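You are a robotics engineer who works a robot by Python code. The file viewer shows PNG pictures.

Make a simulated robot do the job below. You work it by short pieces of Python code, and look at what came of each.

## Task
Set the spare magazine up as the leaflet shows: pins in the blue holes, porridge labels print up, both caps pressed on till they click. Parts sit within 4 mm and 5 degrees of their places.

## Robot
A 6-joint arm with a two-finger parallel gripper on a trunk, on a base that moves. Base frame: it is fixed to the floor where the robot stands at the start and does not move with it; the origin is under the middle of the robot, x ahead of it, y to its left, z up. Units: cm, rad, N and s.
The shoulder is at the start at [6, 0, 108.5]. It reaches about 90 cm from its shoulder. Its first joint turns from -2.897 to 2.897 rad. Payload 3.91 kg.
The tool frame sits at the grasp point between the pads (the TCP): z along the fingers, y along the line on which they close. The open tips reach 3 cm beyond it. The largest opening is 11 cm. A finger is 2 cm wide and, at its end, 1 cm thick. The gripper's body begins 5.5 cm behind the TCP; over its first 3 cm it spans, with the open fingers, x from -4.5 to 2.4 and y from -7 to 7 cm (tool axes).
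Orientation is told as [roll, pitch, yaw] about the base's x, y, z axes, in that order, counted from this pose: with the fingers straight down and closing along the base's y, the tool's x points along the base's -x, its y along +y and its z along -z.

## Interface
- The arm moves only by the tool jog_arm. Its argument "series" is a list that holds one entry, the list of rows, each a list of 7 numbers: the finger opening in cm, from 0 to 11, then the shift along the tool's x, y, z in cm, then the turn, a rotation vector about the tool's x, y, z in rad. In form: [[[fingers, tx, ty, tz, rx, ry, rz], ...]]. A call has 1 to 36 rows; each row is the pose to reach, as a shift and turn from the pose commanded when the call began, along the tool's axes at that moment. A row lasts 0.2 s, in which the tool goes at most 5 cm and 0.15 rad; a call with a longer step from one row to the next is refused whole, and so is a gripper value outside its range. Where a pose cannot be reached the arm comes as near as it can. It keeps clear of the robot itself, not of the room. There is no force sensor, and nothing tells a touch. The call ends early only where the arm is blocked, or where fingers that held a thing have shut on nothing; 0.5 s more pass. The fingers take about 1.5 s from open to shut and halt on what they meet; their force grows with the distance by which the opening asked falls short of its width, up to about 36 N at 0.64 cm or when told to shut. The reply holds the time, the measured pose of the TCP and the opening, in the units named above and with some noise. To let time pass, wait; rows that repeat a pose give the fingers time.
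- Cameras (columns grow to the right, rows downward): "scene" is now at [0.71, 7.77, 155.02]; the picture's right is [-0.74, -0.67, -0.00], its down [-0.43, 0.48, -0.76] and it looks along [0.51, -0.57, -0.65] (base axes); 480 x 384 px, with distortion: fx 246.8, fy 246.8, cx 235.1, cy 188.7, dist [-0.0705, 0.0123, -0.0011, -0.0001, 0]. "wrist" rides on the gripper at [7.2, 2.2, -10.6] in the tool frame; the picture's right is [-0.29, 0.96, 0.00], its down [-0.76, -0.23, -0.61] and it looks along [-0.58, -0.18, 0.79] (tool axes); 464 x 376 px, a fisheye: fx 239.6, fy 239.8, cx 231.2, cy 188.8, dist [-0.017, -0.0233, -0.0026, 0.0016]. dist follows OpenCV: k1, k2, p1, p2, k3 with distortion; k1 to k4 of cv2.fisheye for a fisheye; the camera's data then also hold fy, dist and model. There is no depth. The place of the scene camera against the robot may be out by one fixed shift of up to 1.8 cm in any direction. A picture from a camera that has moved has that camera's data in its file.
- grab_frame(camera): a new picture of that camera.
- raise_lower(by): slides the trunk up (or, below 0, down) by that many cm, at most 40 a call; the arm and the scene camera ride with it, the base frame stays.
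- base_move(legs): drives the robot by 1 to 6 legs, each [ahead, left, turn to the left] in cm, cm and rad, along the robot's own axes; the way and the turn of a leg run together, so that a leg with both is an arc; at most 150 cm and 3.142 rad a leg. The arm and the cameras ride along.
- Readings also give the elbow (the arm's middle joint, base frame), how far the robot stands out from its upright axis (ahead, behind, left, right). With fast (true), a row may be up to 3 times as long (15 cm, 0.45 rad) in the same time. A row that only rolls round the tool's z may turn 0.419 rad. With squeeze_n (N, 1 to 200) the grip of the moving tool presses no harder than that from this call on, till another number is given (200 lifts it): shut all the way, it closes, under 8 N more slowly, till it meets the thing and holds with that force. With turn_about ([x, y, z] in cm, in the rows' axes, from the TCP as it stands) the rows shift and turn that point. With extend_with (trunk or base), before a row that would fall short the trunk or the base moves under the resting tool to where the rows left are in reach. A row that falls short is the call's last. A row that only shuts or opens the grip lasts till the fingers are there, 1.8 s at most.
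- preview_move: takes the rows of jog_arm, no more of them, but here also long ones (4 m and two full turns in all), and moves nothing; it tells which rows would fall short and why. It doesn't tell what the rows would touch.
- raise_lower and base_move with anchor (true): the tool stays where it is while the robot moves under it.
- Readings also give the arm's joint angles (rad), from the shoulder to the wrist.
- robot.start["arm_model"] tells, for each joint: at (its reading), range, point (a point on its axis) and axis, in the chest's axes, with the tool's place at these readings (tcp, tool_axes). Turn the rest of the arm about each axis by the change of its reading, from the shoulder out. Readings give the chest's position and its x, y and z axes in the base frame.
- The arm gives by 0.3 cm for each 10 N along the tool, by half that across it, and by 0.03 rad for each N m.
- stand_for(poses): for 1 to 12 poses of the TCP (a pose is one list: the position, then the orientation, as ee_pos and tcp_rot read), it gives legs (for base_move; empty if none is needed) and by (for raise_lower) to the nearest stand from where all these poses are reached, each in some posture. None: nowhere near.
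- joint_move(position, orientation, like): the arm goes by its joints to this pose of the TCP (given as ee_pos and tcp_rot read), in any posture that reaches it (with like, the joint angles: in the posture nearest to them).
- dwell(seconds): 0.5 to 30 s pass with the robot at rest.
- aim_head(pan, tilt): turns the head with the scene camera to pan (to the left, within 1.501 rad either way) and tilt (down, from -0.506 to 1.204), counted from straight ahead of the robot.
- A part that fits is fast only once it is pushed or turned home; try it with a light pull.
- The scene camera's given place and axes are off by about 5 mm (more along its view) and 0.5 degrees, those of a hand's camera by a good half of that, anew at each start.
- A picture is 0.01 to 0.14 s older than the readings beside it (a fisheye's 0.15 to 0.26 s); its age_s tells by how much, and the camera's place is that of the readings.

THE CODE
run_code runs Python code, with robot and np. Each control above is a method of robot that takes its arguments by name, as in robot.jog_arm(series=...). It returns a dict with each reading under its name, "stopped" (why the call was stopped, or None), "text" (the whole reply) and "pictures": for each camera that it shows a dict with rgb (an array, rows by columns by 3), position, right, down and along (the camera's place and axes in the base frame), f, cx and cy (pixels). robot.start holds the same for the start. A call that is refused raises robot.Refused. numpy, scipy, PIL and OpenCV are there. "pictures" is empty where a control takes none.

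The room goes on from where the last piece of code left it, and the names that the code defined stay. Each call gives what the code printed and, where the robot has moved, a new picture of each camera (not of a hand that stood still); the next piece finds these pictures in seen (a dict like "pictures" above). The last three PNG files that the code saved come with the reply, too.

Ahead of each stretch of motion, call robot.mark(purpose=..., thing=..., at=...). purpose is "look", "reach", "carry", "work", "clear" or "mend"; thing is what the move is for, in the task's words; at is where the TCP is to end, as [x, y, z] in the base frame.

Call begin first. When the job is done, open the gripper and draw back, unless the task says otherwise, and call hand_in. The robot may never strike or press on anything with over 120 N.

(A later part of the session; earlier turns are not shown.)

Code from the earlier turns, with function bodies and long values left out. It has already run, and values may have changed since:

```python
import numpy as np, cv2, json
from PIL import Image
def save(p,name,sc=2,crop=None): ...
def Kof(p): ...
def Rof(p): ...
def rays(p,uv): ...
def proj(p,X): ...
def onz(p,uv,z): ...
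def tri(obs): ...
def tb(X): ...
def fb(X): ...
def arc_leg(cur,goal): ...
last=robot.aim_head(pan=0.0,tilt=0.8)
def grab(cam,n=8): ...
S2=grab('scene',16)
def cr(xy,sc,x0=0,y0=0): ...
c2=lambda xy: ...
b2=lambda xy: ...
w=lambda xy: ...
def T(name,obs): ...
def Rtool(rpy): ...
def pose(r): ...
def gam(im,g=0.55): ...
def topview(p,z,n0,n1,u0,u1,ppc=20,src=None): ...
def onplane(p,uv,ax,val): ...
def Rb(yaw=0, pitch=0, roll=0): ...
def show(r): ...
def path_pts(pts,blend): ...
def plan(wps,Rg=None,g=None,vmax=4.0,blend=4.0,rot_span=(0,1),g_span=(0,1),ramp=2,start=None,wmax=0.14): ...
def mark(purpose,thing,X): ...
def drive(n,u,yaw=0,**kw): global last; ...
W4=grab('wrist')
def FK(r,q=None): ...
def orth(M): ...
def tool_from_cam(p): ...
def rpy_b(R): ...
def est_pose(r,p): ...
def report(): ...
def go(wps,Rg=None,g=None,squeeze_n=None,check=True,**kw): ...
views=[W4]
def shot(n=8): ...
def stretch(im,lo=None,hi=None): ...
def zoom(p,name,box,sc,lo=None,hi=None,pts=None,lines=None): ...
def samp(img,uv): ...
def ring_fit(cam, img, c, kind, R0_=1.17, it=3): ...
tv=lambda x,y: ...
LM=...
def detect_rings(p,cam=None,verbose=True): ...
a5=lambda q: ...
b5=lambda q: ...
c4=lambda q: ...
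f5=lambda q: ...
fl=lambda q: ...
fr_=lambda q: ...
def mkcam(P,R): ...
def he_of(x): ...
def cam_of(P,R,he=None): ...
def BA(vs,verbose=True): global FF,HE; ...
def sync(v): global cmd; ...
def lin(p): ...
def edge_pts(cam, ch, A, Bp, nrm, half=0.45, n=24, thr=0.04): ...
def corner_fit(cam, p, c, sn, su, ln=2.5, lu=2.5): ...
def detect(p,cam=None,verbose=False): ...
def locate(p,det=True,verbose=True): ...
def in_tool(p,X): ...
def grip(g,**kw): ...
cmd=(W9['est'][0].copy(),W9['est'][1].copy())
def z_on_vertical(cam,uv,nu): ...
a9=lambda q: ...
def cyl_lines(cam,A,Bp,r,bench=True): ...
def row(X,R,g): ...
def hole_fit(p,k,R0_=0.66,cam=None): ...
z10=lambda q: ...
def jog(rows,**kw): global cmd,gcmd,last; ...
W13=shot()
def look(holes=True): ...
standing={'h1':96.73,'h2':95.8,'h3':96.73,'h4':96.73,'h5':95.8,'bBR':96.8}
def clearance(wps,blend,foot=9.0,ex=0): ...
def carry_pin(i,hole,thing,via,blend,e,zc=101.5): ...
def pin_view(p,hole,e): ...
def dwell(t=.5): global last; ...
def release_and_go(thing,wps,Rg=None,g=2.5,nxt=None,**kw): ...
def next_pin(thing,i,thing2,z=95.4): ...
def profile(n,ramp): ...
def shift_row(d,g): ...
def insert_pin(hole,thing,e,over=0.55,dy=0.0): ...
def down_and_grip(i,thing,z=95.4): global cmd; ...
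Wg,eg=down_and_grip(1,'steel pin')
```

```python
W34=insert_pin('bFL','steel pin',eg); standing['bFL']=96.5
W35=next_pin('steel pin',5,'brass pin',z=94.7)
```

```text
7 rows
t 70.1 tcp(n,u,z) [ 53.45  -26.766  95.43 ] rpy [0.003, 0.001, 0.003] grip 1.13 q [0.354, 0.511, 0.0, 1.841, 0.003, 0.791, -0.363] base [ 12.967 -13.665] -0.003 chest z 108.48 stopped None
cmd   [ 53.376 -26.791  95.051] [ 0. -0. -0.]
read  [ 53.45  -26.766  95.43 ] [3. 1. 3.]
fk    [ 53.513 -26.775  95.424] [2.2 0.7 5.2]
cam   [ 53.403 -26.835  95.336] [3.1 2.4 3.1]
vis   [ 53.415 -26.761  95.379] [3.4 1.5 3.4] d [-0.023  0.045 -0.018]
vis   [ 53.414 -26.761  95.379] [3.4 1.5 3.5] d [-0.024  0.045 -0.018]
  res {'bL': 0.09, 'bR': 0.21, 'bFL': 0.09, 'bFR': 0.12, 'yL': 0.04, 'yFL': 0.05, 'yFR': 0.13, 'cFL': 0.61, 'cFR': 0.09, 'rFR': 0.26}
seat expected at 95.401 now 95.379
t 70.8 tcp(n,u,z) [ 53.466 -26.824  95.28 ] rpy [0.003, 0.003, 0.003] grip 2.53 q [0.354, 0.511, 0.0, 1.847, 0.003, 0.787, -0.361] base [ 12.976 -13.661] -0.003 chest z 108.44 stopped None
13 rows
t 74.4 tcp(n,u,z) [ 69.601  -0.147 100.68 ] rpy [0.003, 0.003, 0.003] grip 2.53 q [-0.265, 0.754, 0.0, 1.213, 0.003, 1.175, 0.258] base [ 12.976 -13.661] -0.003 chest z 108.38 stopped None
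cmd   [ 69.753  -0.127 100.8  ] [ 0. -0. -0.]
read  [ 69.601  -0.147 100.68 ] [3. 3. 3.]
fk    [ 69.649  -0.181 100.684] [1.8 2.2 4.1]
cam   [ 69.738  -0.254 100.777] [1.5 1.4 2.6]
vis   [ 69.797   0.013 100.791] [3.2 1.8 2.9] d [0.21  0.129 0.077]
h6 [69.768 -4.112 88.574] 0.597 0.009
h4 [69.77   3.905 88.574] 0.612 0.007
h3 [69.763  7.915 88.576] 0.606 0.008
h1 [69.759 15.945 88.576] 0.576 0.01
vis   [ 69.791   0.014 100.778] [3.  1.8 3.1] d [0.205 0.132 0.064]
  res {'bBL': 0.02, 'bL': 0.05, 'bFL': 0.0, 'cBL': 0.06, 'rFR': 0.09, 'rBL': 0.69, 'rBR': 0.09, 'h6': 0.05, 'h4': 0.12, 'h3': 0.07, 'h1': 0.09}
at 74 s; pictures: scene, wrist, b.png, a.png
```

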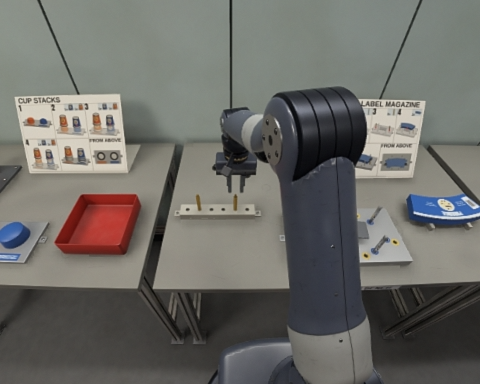

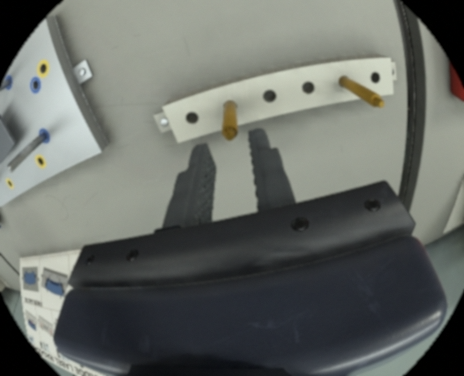

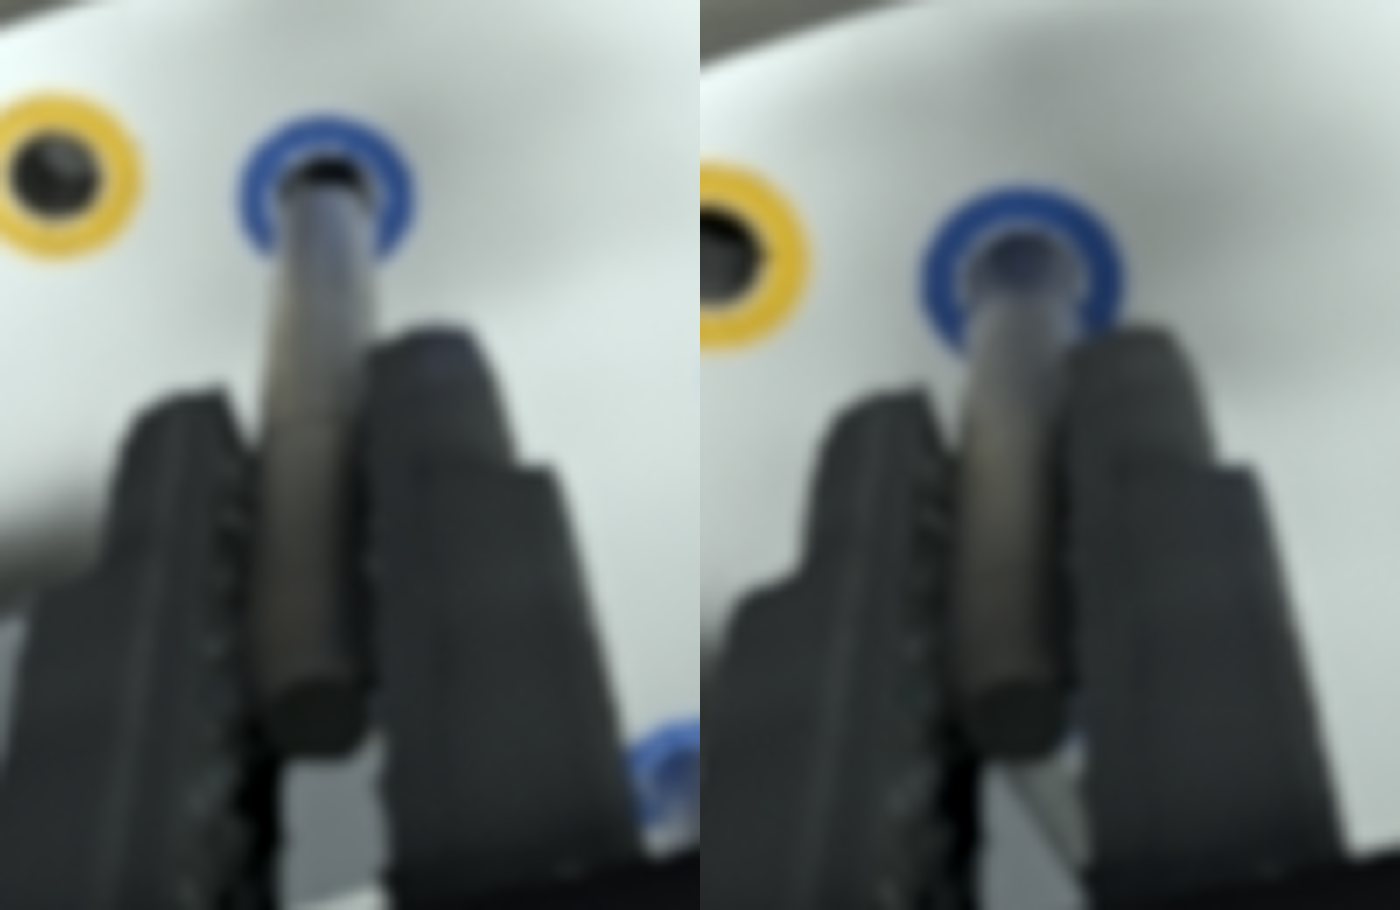

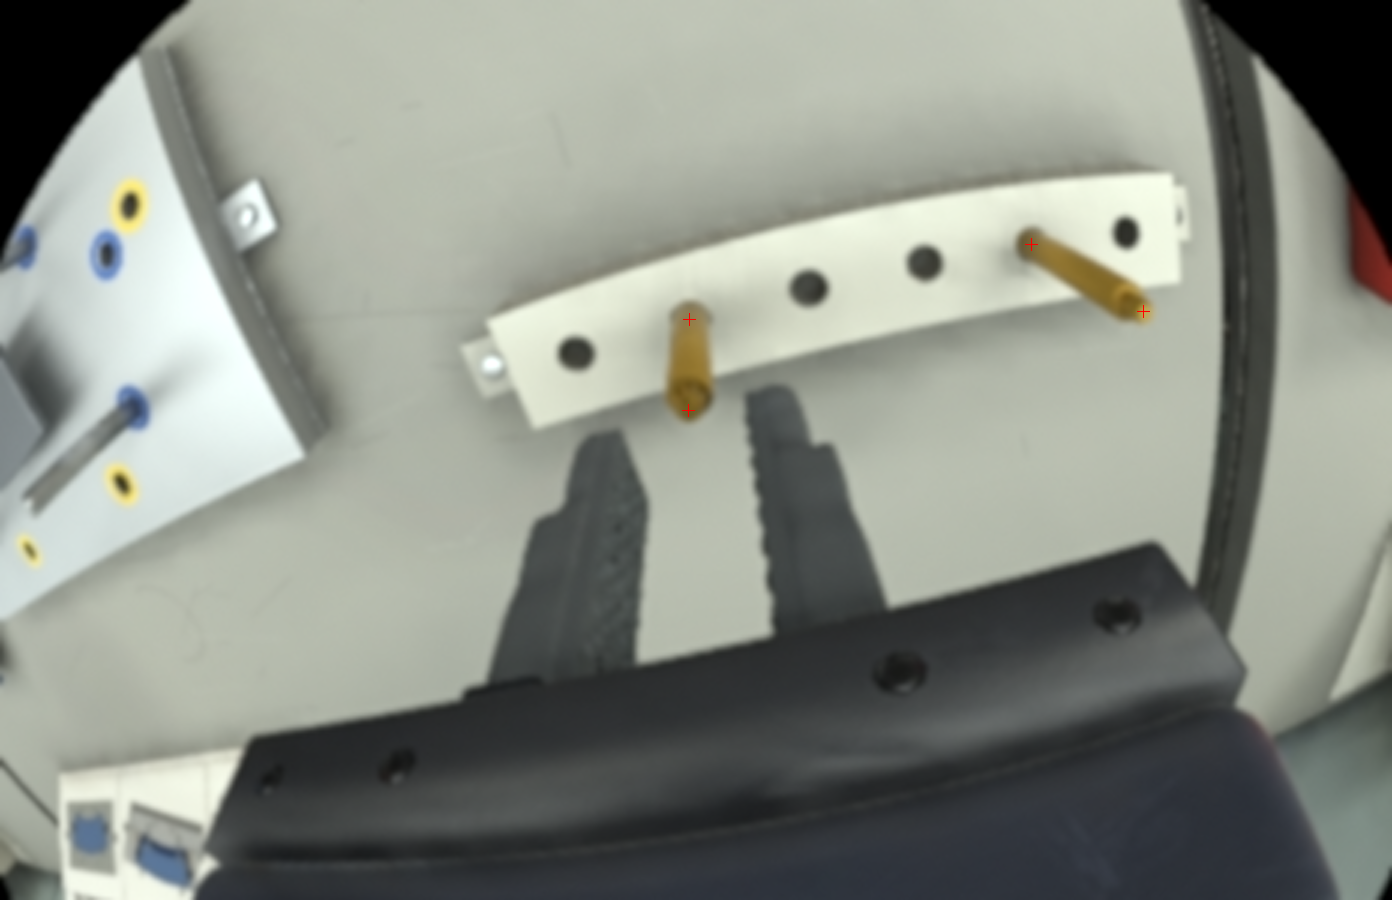

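```python
pz=T('pedBR',[(W4['cam'],w((493,446))),(W13['cam'],w((499,215)))])[2]; T('pedFR',[(W4['cam'],w((455,299))),(W13['cam'],w((242,306)))])
assert pz<92.6
Wg,eg=down_and_grip(5,'brass pin',z=94.7)
W38=carry_pin(5,'bR','brass pin',[[59,-21,102]],[(2.5,5),(8,8),(5,2.5)],eg,zc=102)
```

```text
pedBR [ 62.065 -40.769  91.443] [array([ 0.02, -0.03]), array([0.06, 0.05])]
pedFR [ 56.131 -39.727  91.409] [array([-0.14,  0.13]), array([-0.21, -0.17])]
5 rows
t 75.7 tcp(n,u,z) [69.847 -0.196 94.7  ] rpy [0.001, 0.004, 0.004] grip 2.23 q [-0.265, 0.843, 0.0, 1.255, 0.003, 1.045, 0.258] base [ 12.976 -13.661] -0.003 chest z 108.38 stopped None
cmd   [69.744 -0.121 94.7  ] [ 0. -0. -0.]
read  [69.847 -0.196 94.7  ] [1. 4. 4.]
fk    [69.769 -0.154 94.78 ] [1.3 3.2 3.7]
cam   [69.836 -0.061 94.837] [1.9 2.7 2.9]
vis   [69.822 -0.077 94.878] [2.1 3.2 3.1] d [0.031 0.052 0.106]
h6 [69.775 -4.109 88.574] 0.616 0.01
h4 [69.763  3.919 88.574] 0.625 0.006
h3 [69.764  7.943 88.576] 0.621 0.009
h1 [69.763 15.997 88.576] 0.596 0.009
vis   [69.827 -0.089 94.838] [1.5 3.2 3.1] d [0.03  0.039 0.066]
  res {'bBL': 0.04, 'cBL': 0.19, 'rFR': 0.12, 'rBL': 0.68, 'rBR': 0.12, 'h6': 0.03, 'h4': 0.1, 'h3': 0.1, 'h1': 0.12}
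[[ 0.096 -0.025 -0.965]
 [ 0.054 -0.047  6.263]]
t 76.3 tcp(n,u,z) [69.819 -0.021 94.91 ] rpy [0.001, 0.004, 0.004] grip 1.11 q [-0.267, 0.843, 0.0, 1.253, 0.003, 1.047, 0.26] base [ 12.976 -13.661] -0.003 chest z 108.38 stopped None
cmd   [69.744 -0.121 94.7  ] [ 0. -0. -0.]
read  [69.819 -0.021 94.91 ] [1. 4. 4.]
fk    [69.779 -0.042 94.835] [1.3 3.2 3.8]
cam   [69.913 -0.123 94.867] [0.1 3.2 4. ]
vis   [69.816 -0.029 94.941] [1.4 3.4 3.3] d [-0.005  0.039  0.07 ]
h6 [69.771 -4.114 88.574] 0.619 0.009
h4 [69.765  3.92  88.574] 0.625 0.006
h3 [69.756  7.936 88.576] 0.616 0.008
h1 [69.76  15.975 88.576] 0.597 0.012
vis   [69.821 -0.041 94.906] [1.3 3.4 3.4] d [-0.005  0.026  0.035]
  res {'bBL': 0.08, 'cBL': 0.23, 'rFR': 0.16, 'rBL': 0.57, 'rBR': 0.1, 'h6': 0.06, 'h4': 0.12, 'h3': 0.06, 'h1': 0.07, 'yBL': 0.69}
[[ 0.09  -0.073 -0.897]
 [ 0.046 -0.094  6.331]]
centre distances {'h2': 11.95, 'bBR': 6.54, 'bBL': 4.83, 'bFR': 4.38, 'bFL': 5.35} straight up for 4.9975904402654265
24 rows
t 82.3 tcp(n,u,z) [ 57.481 -46.973  97.7  ] rpy [0.001, 0.004, 0.004] grip 1.1 q [0.705, 0.754, 0.0, 1.316, 0.0, 1.075, -0.71] base [ 12.976 -13.661] -0.003 chest z 108.36 stopped None
cmd   [ 57.396 -47.035  97.983] [ 0. -0. -0.]
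read  [ 57.481 -46.973  97.7  ] [1. 4. 4.]
fk    [ 57.642 -46.913  97.693] [2.6 3.6 3.3]
cam   [ 57.596 -47.09   97.739] [1.9 3.7 1.9]
vis   [ 57.492 -47.033  97.734] [1.8 3.4 3.4] d [-0.091 -0.002  0.023]
vis   [ 57.492 -47.033  97.734] [1.8 3.4 3.4] d [-0.091 -0.002  0.023]
  res {'bBL': 0.05, 'bBR': 0.1, 'bL': 0.04, 'bR': 0.15, 'bFL': 0.12, 'bFR': 0.09, 'yBR': 0.34, 'yR': 0.16, 'yFL': 0.16, 'yFR': 0.11, 'cFR': 0.23}
pin [[57.405, -47.035, 98.631], [57.417, -47.018, 89.403]] hole [ 57.349 -47.035  88.551]
at 82 s; pictures: scene, wrist, c.png, a.png
```

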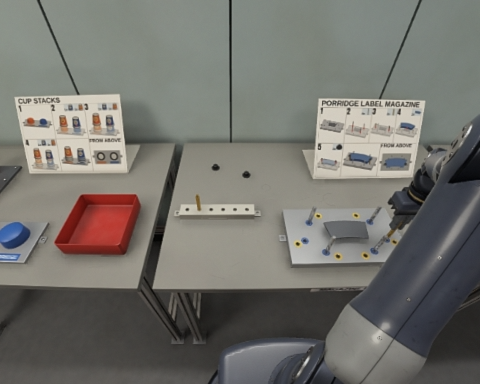

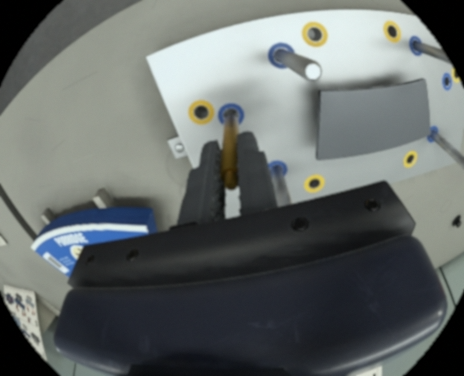

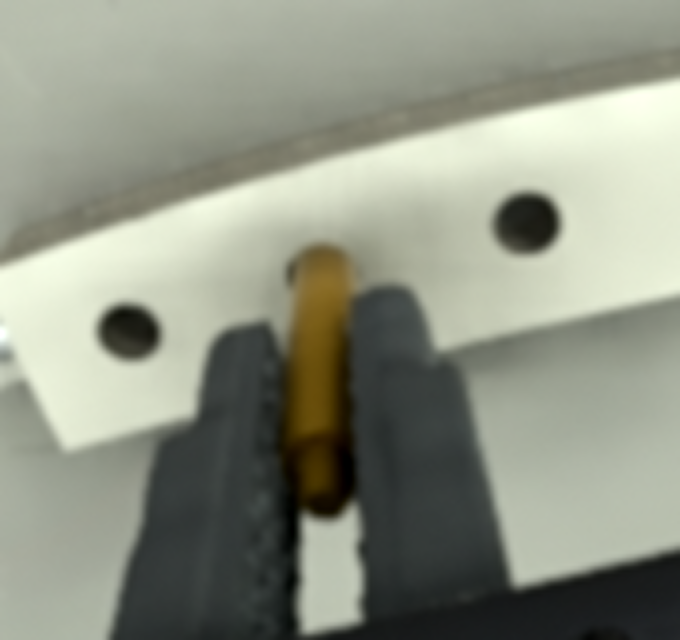

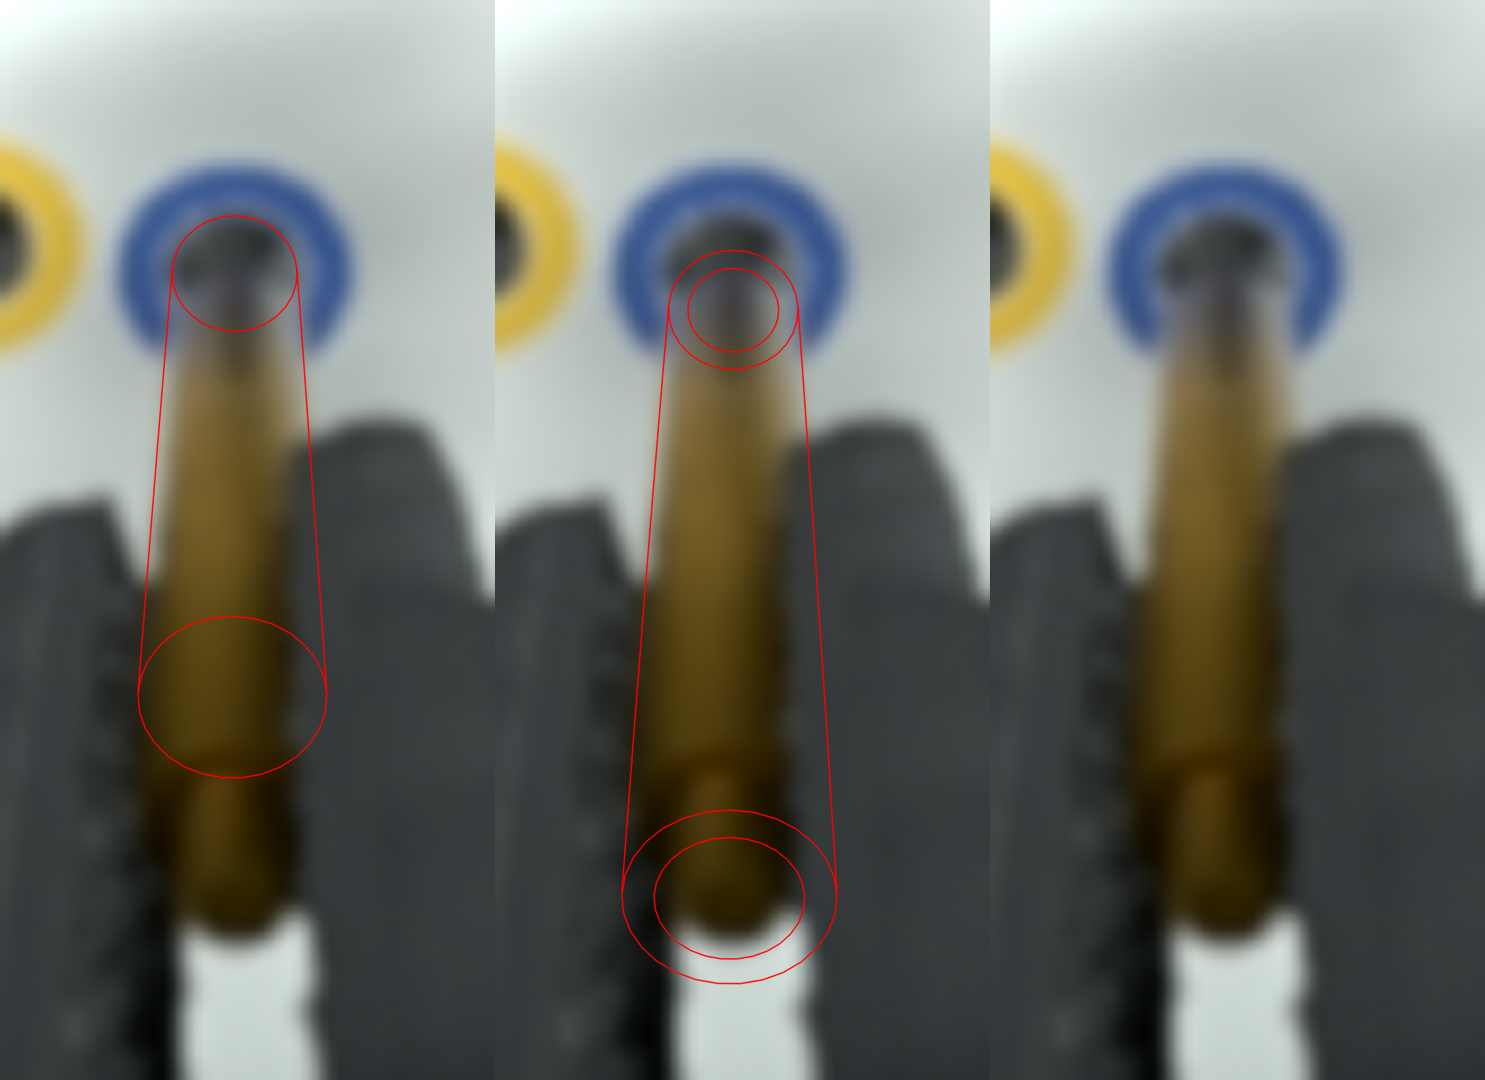

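```python
W39=insert_pin('bR','brass pin',eg); standing['bR']=95.6
W40=next_pin('brass pin',2,'brass pin',z=94.7)
```

```text
7 rows
t 83.8 tcp(n,u,z) [ 57.452 -47.076  94.65 ] rpy [0.003, 0.005, 0.004] grip 1.1 q [0.707, 0.806, 0.0, 1.335, -0.002, 1.007, -0.71] base [ 12.976 -13.661] -0.003 chest z 108.38 stopped None
cmd   [ 57.421 -47.048  94.333] [ 0. -0. -0.]
read  [ 57.452 -47.076  94.65 ] [3. 5. 4.]
fk    [ 57.505 -46.984  94.577] [3.  6.5 2.3]
cam   [ 57.436 -47.075  94.62 ] [3.4 4.6 2.7]
vis   [ 57.404 -47.052  94.595] [3.1 5.2 3.4] d [-0.057  0.019 -0.021]
vis   [ 57.404 -47.052  94.595] [3.  5.2 3.4] d [-0.058  0.019 -0.02 ]
  res {'bBR': 0.26, 'bR': 0.07, 'bFL': 0.06, 'bFR': 0.03, 'yR': 0.24, 'yFL': 0.3, 'yFR': 0.06, 'cFR': 0.13}
seat expected at 94.683 now 94.595
t 84.5 tcp(n,u,z) [ 57.451 -46.91   94.48 ] rpy [0.002, -0.001, 0.003] grip 2.51 q [0.709, 0.805, 0.0, 1.342, 0.005, 0.995, -0.716] base [ 12.976 -13.661] -0.003 chest z 108.35 stopped None
21 rows
t 89.6 tcp(n,u,z) [ 69.589  11.73  100.77 ] rpy [0.001, -0.001, 0.003] grip 2.51 q [-0.471, 0.86, 0.0, 1.019, 0.002, 1.258, 0.466] base [ 12.976 -13.661] -0.003 chest z 108.38 stopped None
cmd   [ 69.729  11.909 100.8  ] [ 0. -0. -0.]
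read  [ 69.589  11.73  100.77 ] [ 1. -1.  3.]
fk    [ 69.737  11.95  100.783] [ 2.8 -2.1  2.7]
cam   [ 69.758  11.874 100.81 ] [ 2.  -3.3  2.5]
vis   [ 69.651  12.164 100.919] [ 2.  -2.3  2.5] d [0.096 0.301 0.131]
h6 [69.782 -4.06  88.574] 0.575 0.012
h4 [69.782  3.95  88.574] 0.589 0.008
h3 [69.77   7.97  88.576] 0.612 0.007
h1 [69.764 15.999 88.576] 0.605 0.009
h5 [69.78  -0.057 88.575] 0.583 0.006
vis   [ 69.638  12.096 100.9  ] [ 2.2 -2.3  2.4] d [0.054 0.245 0.112]
  res {'cBL': 0.32, 'rFR': 0.78, 'rBL': 1.09, 'rBR': 0.18, 'h6': 0.03, 'h4': 0.15, 'h3': 0.07, 'h1': 0.1, 'h5': 0.15}
at 90 s; pictures: scene, wrist, b.png, a.png
```

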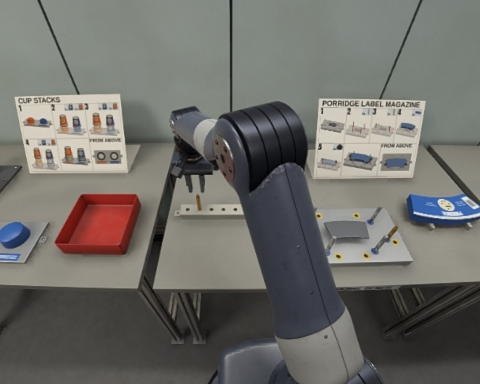

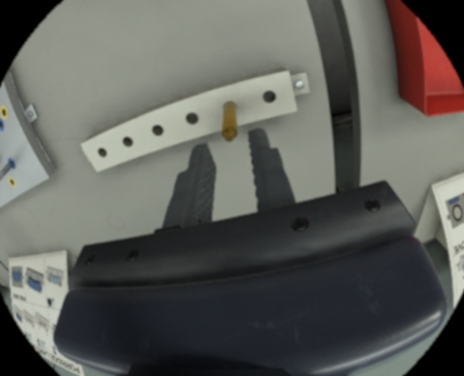

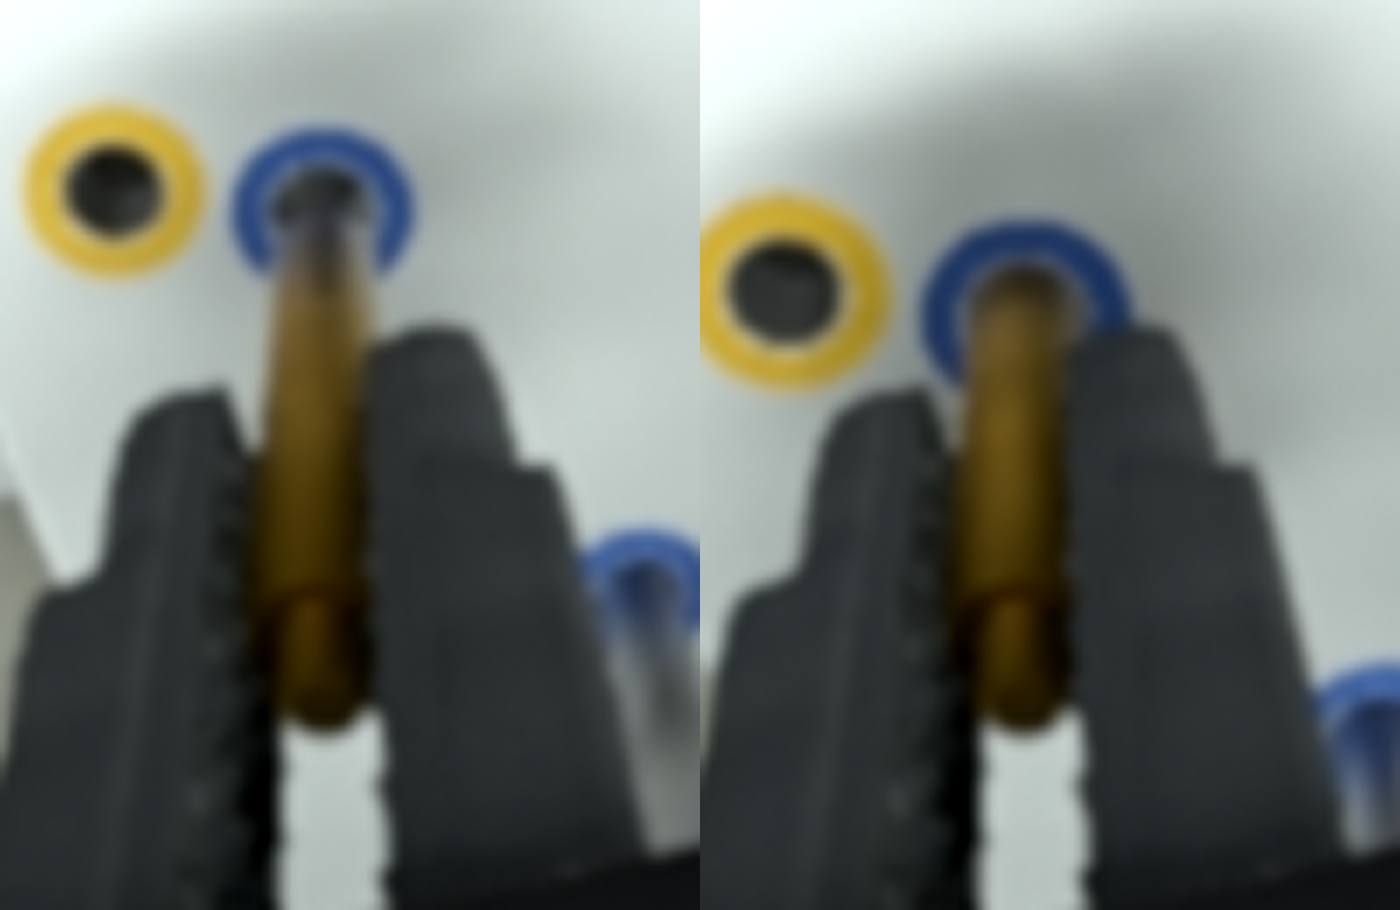

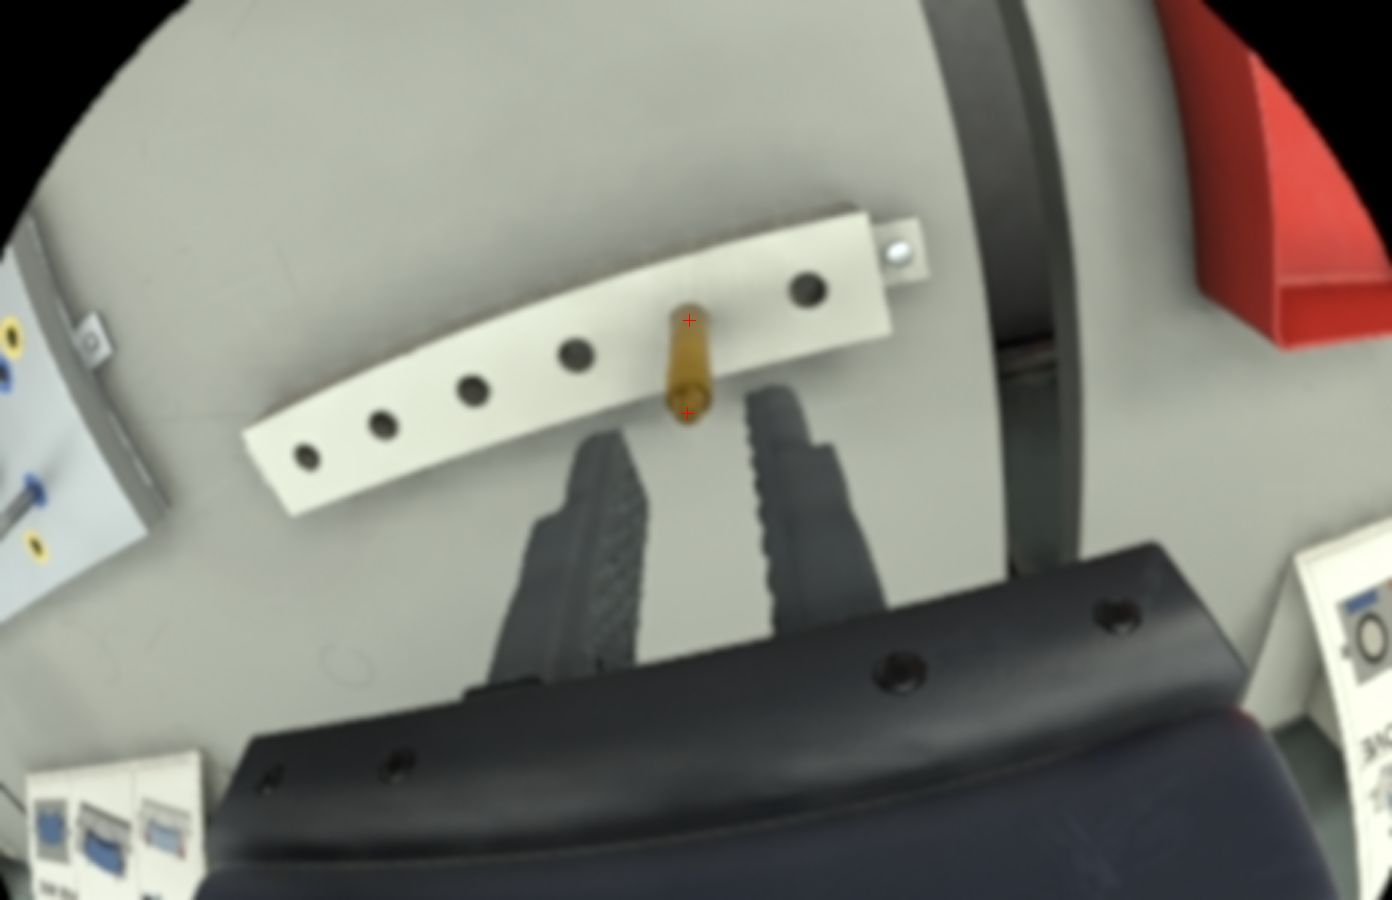

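```python
Wg,eg=down_and_grip(2,'brass pin',z=94.7)
W43=carry_pin(2,'bL','brass pin',[],[(2.5,5),(5,2.5)],eg,zc=101)
```

```text
5 rows
t 90.8 tcp(n,u,z) [69.905 12.09  94.95 ] rpy [-0.002, 0.001, 0.002] grip 2.21 q [-0.473, 0.946, 0.0, 1.056, 0.0, 1.14, 0.468] base [ 12.976 -13.661] -0.003 chest z 108.38 stopped None
cmd   [69.732 11.907 94.7  ] [ 0. -0. -0.]
read  [69.905 12.09  94.95 ] [-2.  1.  2.]
fk    [69.881 12.101 94.758] [-1.3  1.6  3.2]
cam   [69.807 11.94  94.77 ] [-0.4  0.1  3.7]
vis   [69.822 12.114 95.093] [-1.3  0.9  2.5] d [-0.008  0.082  0.266]
h6 [69.776 -4.082 88.574] 0.583 0.011
h4 [69.776  3.943 88.574] 0.615 0.007
h3 [69.775  7.957 88.576] 0.62 0.009
h1 [69.77  16.006 88.576] 0.626 0.008
h5 [69.77  -0.083 88.575] 0.604 0.007
vis   [69.816 12.046 95.054] [-1.3  0.9  2.7] d [-0.042  0.023  0.228]
  res {'rFR': 0.14, 'rBL': 1.11, 'rBR': 0.05, 'cBL': 0.19, 'h6': 0.05, 'h4': 0.12, 'h3': 0.14, 'h1': 0.13, 'h5': 0.08}
[[ 0.081 -0.141 -0.75 ]
 [ 0.082 -0.129  6.48 ]]
t 91.4 tcp(n,u,z) [69.798 11.918 94.98 ] rpy [-0.003, 0.001, 0.002] grip 1.1 q [-0.471, 0.941, 0.0, 1.061, 0.0, 1.14, 0.466] base [ 12.976 -13.661] -0.003 chest z 108.38 stopped None
cmd   [69.651 11.792 94.7  ] [ 0. -0. -0.]
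read  [69.798 11.918 94.98 ] [-3.  1.  2.]
fk    [69.831 11.95  94.903] [-1.3  1.5  3.3]
cam   [69.792 11.832 94.91 ] [-0.7  1.5  2.8]
vis   [69.722 12.015 95.028] [-1.7  1.4  2.4] d [-0.027  0.14   0.097]
h6 [69.778 -4.089 88.574] 0.593 0.008
h4 [69.79   3.933 88.574] 0.608 0.032
h3 [69.785  7.964 88.576] 0.614 0.008
h1 [69.781 16.006 88.576] 0.627 0.007
h5 [69.774 -0.083 88.575] 0.607 0.009
vis   [69.709 11.947 94.987] [-1.6  1.4  2.9] d [-0.069  0.085  0.056]
  res {'cBL': 0.23, 'rFR': 0.15, 'rBL': 1.16, 'rBR': 0.06, 'h6': 0.08, 'h4': 0.21, 'h3': 0.17, 'h1': 0.1, 'h5': 0.1}
[[-0.026 -0.043 -0.818]
 [-0.029 -0.028  6.412]]
centre distances {'bBR': 24.08, 'bBL': 7.23, 'bFR': 20.7, 'bFL': 6.82, 'bR': 25.77} straight up for 3.897840476224644
19 rows
t 96.1 tcp(n,u,z) [ 57.109 -21.26   97.72 ] rpy [-0.002, 0.001, 0.002] grip 1.09 q [0.187, 0.501, 0.0, 1.754, 0.0, 0.888, -0.192] base [ 12.976 -13.661] -0.003 chest z 108.46 stopped None
cmd   [ 57.294 -21.266  98.063] [ 0. -0. -0.]
read  [ 57.109 -21.26   97.72 ] [-2.  1.  2.]
fk    [ 57.239 -21.275  97.745] [-0.   2.3  3.3]
cam   [ 57.137 -21.361  97.791] [-3.1 -0.5  1.8]
vis   [ 57.196 -21.381  97.792] [-1.7  0.9  2.7] d [-0.005 -0.089  0.04 ]
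vis   [ 57.195 -21.381  97.793] [-1.6  0.9  2.7] d [-0.005 -0.089  0.041]
  res {'bBR': 0.04, 'bL': 0.21, 'bR': 0.18, 'bFL': 0.07, 'bFR': 0.12, 'yL': 0.27, 'yFL': 0.08, 'yFR': 0.08, 'cFL': 0.24, 'rFR': 0.07}
pin [[57.222, -21.38, 98.61], [57.216, -21.395, 89.38]] hole [ 57.323 -21.266  88.551]
at 96 s; pictures: scene, wrist, c.png, a.png
```

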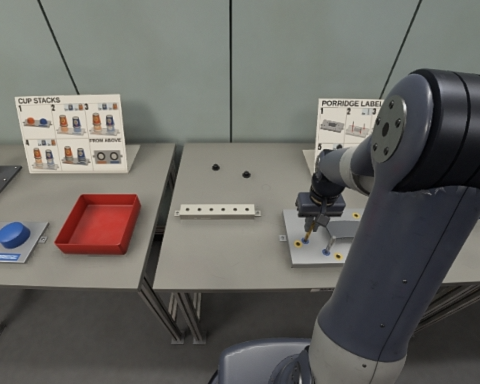

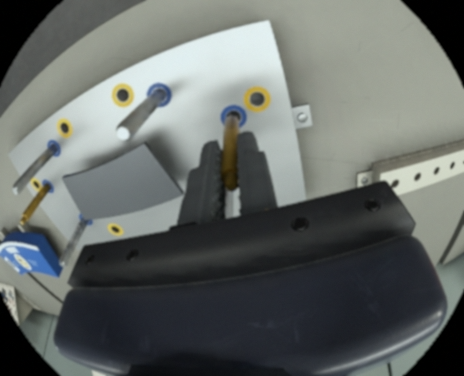

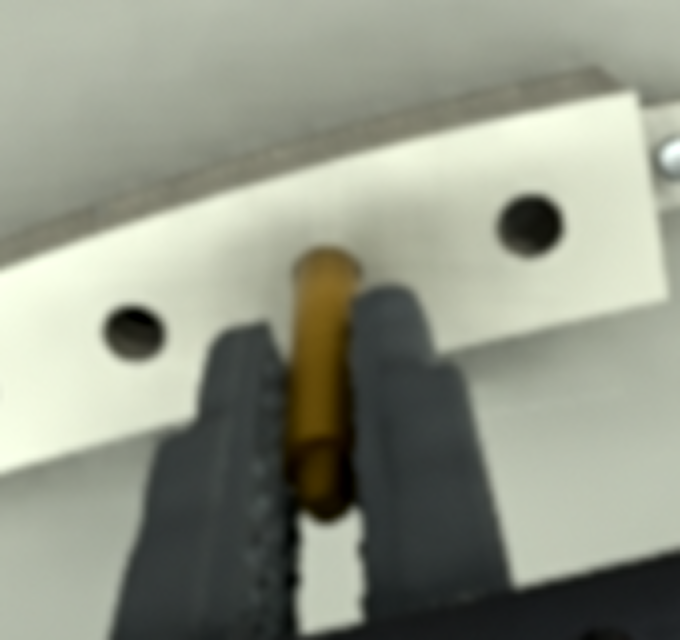

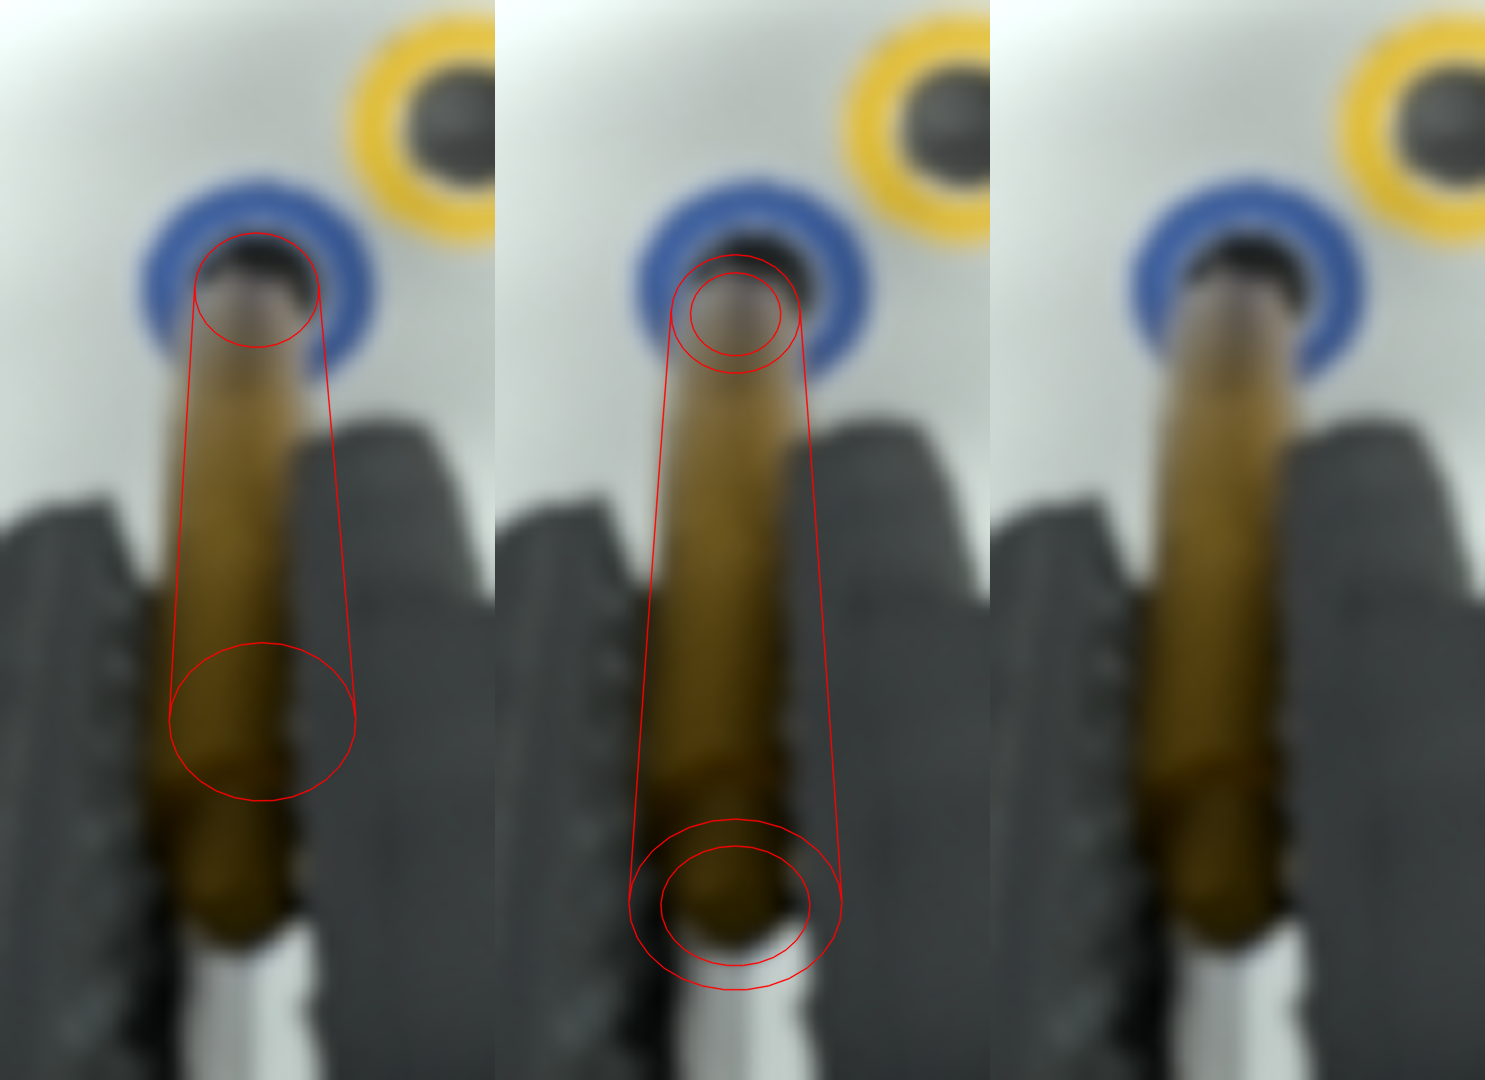

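```python
W44=insert_pin('bL','brass pin',eg); standing['bL']=95.6
a=zoom(W4,None,(5,165,115,255),7); b=zoom(W13,None,(240,110,350,200),7); c=zoom(W38,None,(20,180,174,306),5); d=zoom(S2,None,(330,160,440,250),7)
Image.fromarray(np.vstack([np.hstack([a,b]),np.hstack([c,d])])).save('a.png')
```

```text
7 rows
t 97.6 tcp(n,u,z) [ 57.268 -21.173  94.71 ] rpy [-0.003, 0.003, 0.002] grip 1.09 q [0.183, 0.569, 0.0, 1.77, -0.003, 0.806, -0.187] base [ 12.967 -13.665] -0.003 chest z 108.47 stopped None
cmd   [ 57.301 -21.254  94.413] [ 0. -0. -0.]
read  [ 57.268 -21.173  94.71 ] [-3.  3.  2.]
fk    [ 57.35  -21.202  94.743] [-1.7  4.3  4.3]
cam   [ 57.464 -21.255  94.809] [-2.1  3.6  2.8]
vis   [ 57.347 -21.214  94.737] [-2.2  3.7  3. ] d [-0.014  0.002 -0.017]
vis   [ 57.347 -21.216  94.736] [-2.2  3.7  3.1] d [-0.015  0.001 -0.018]
  res {'bL': 0.34, 'bR': 0.12, 'bFL': 0.04, 'bFR': 0.11, 'yL': 0.28, 'yFL': 0.11, 'yFR': 0.1, 'cFL': 0.3}
seat expected at 94.763 now 94.736
at 98 s; pictures: scene, wrist, b.png, a.png
```

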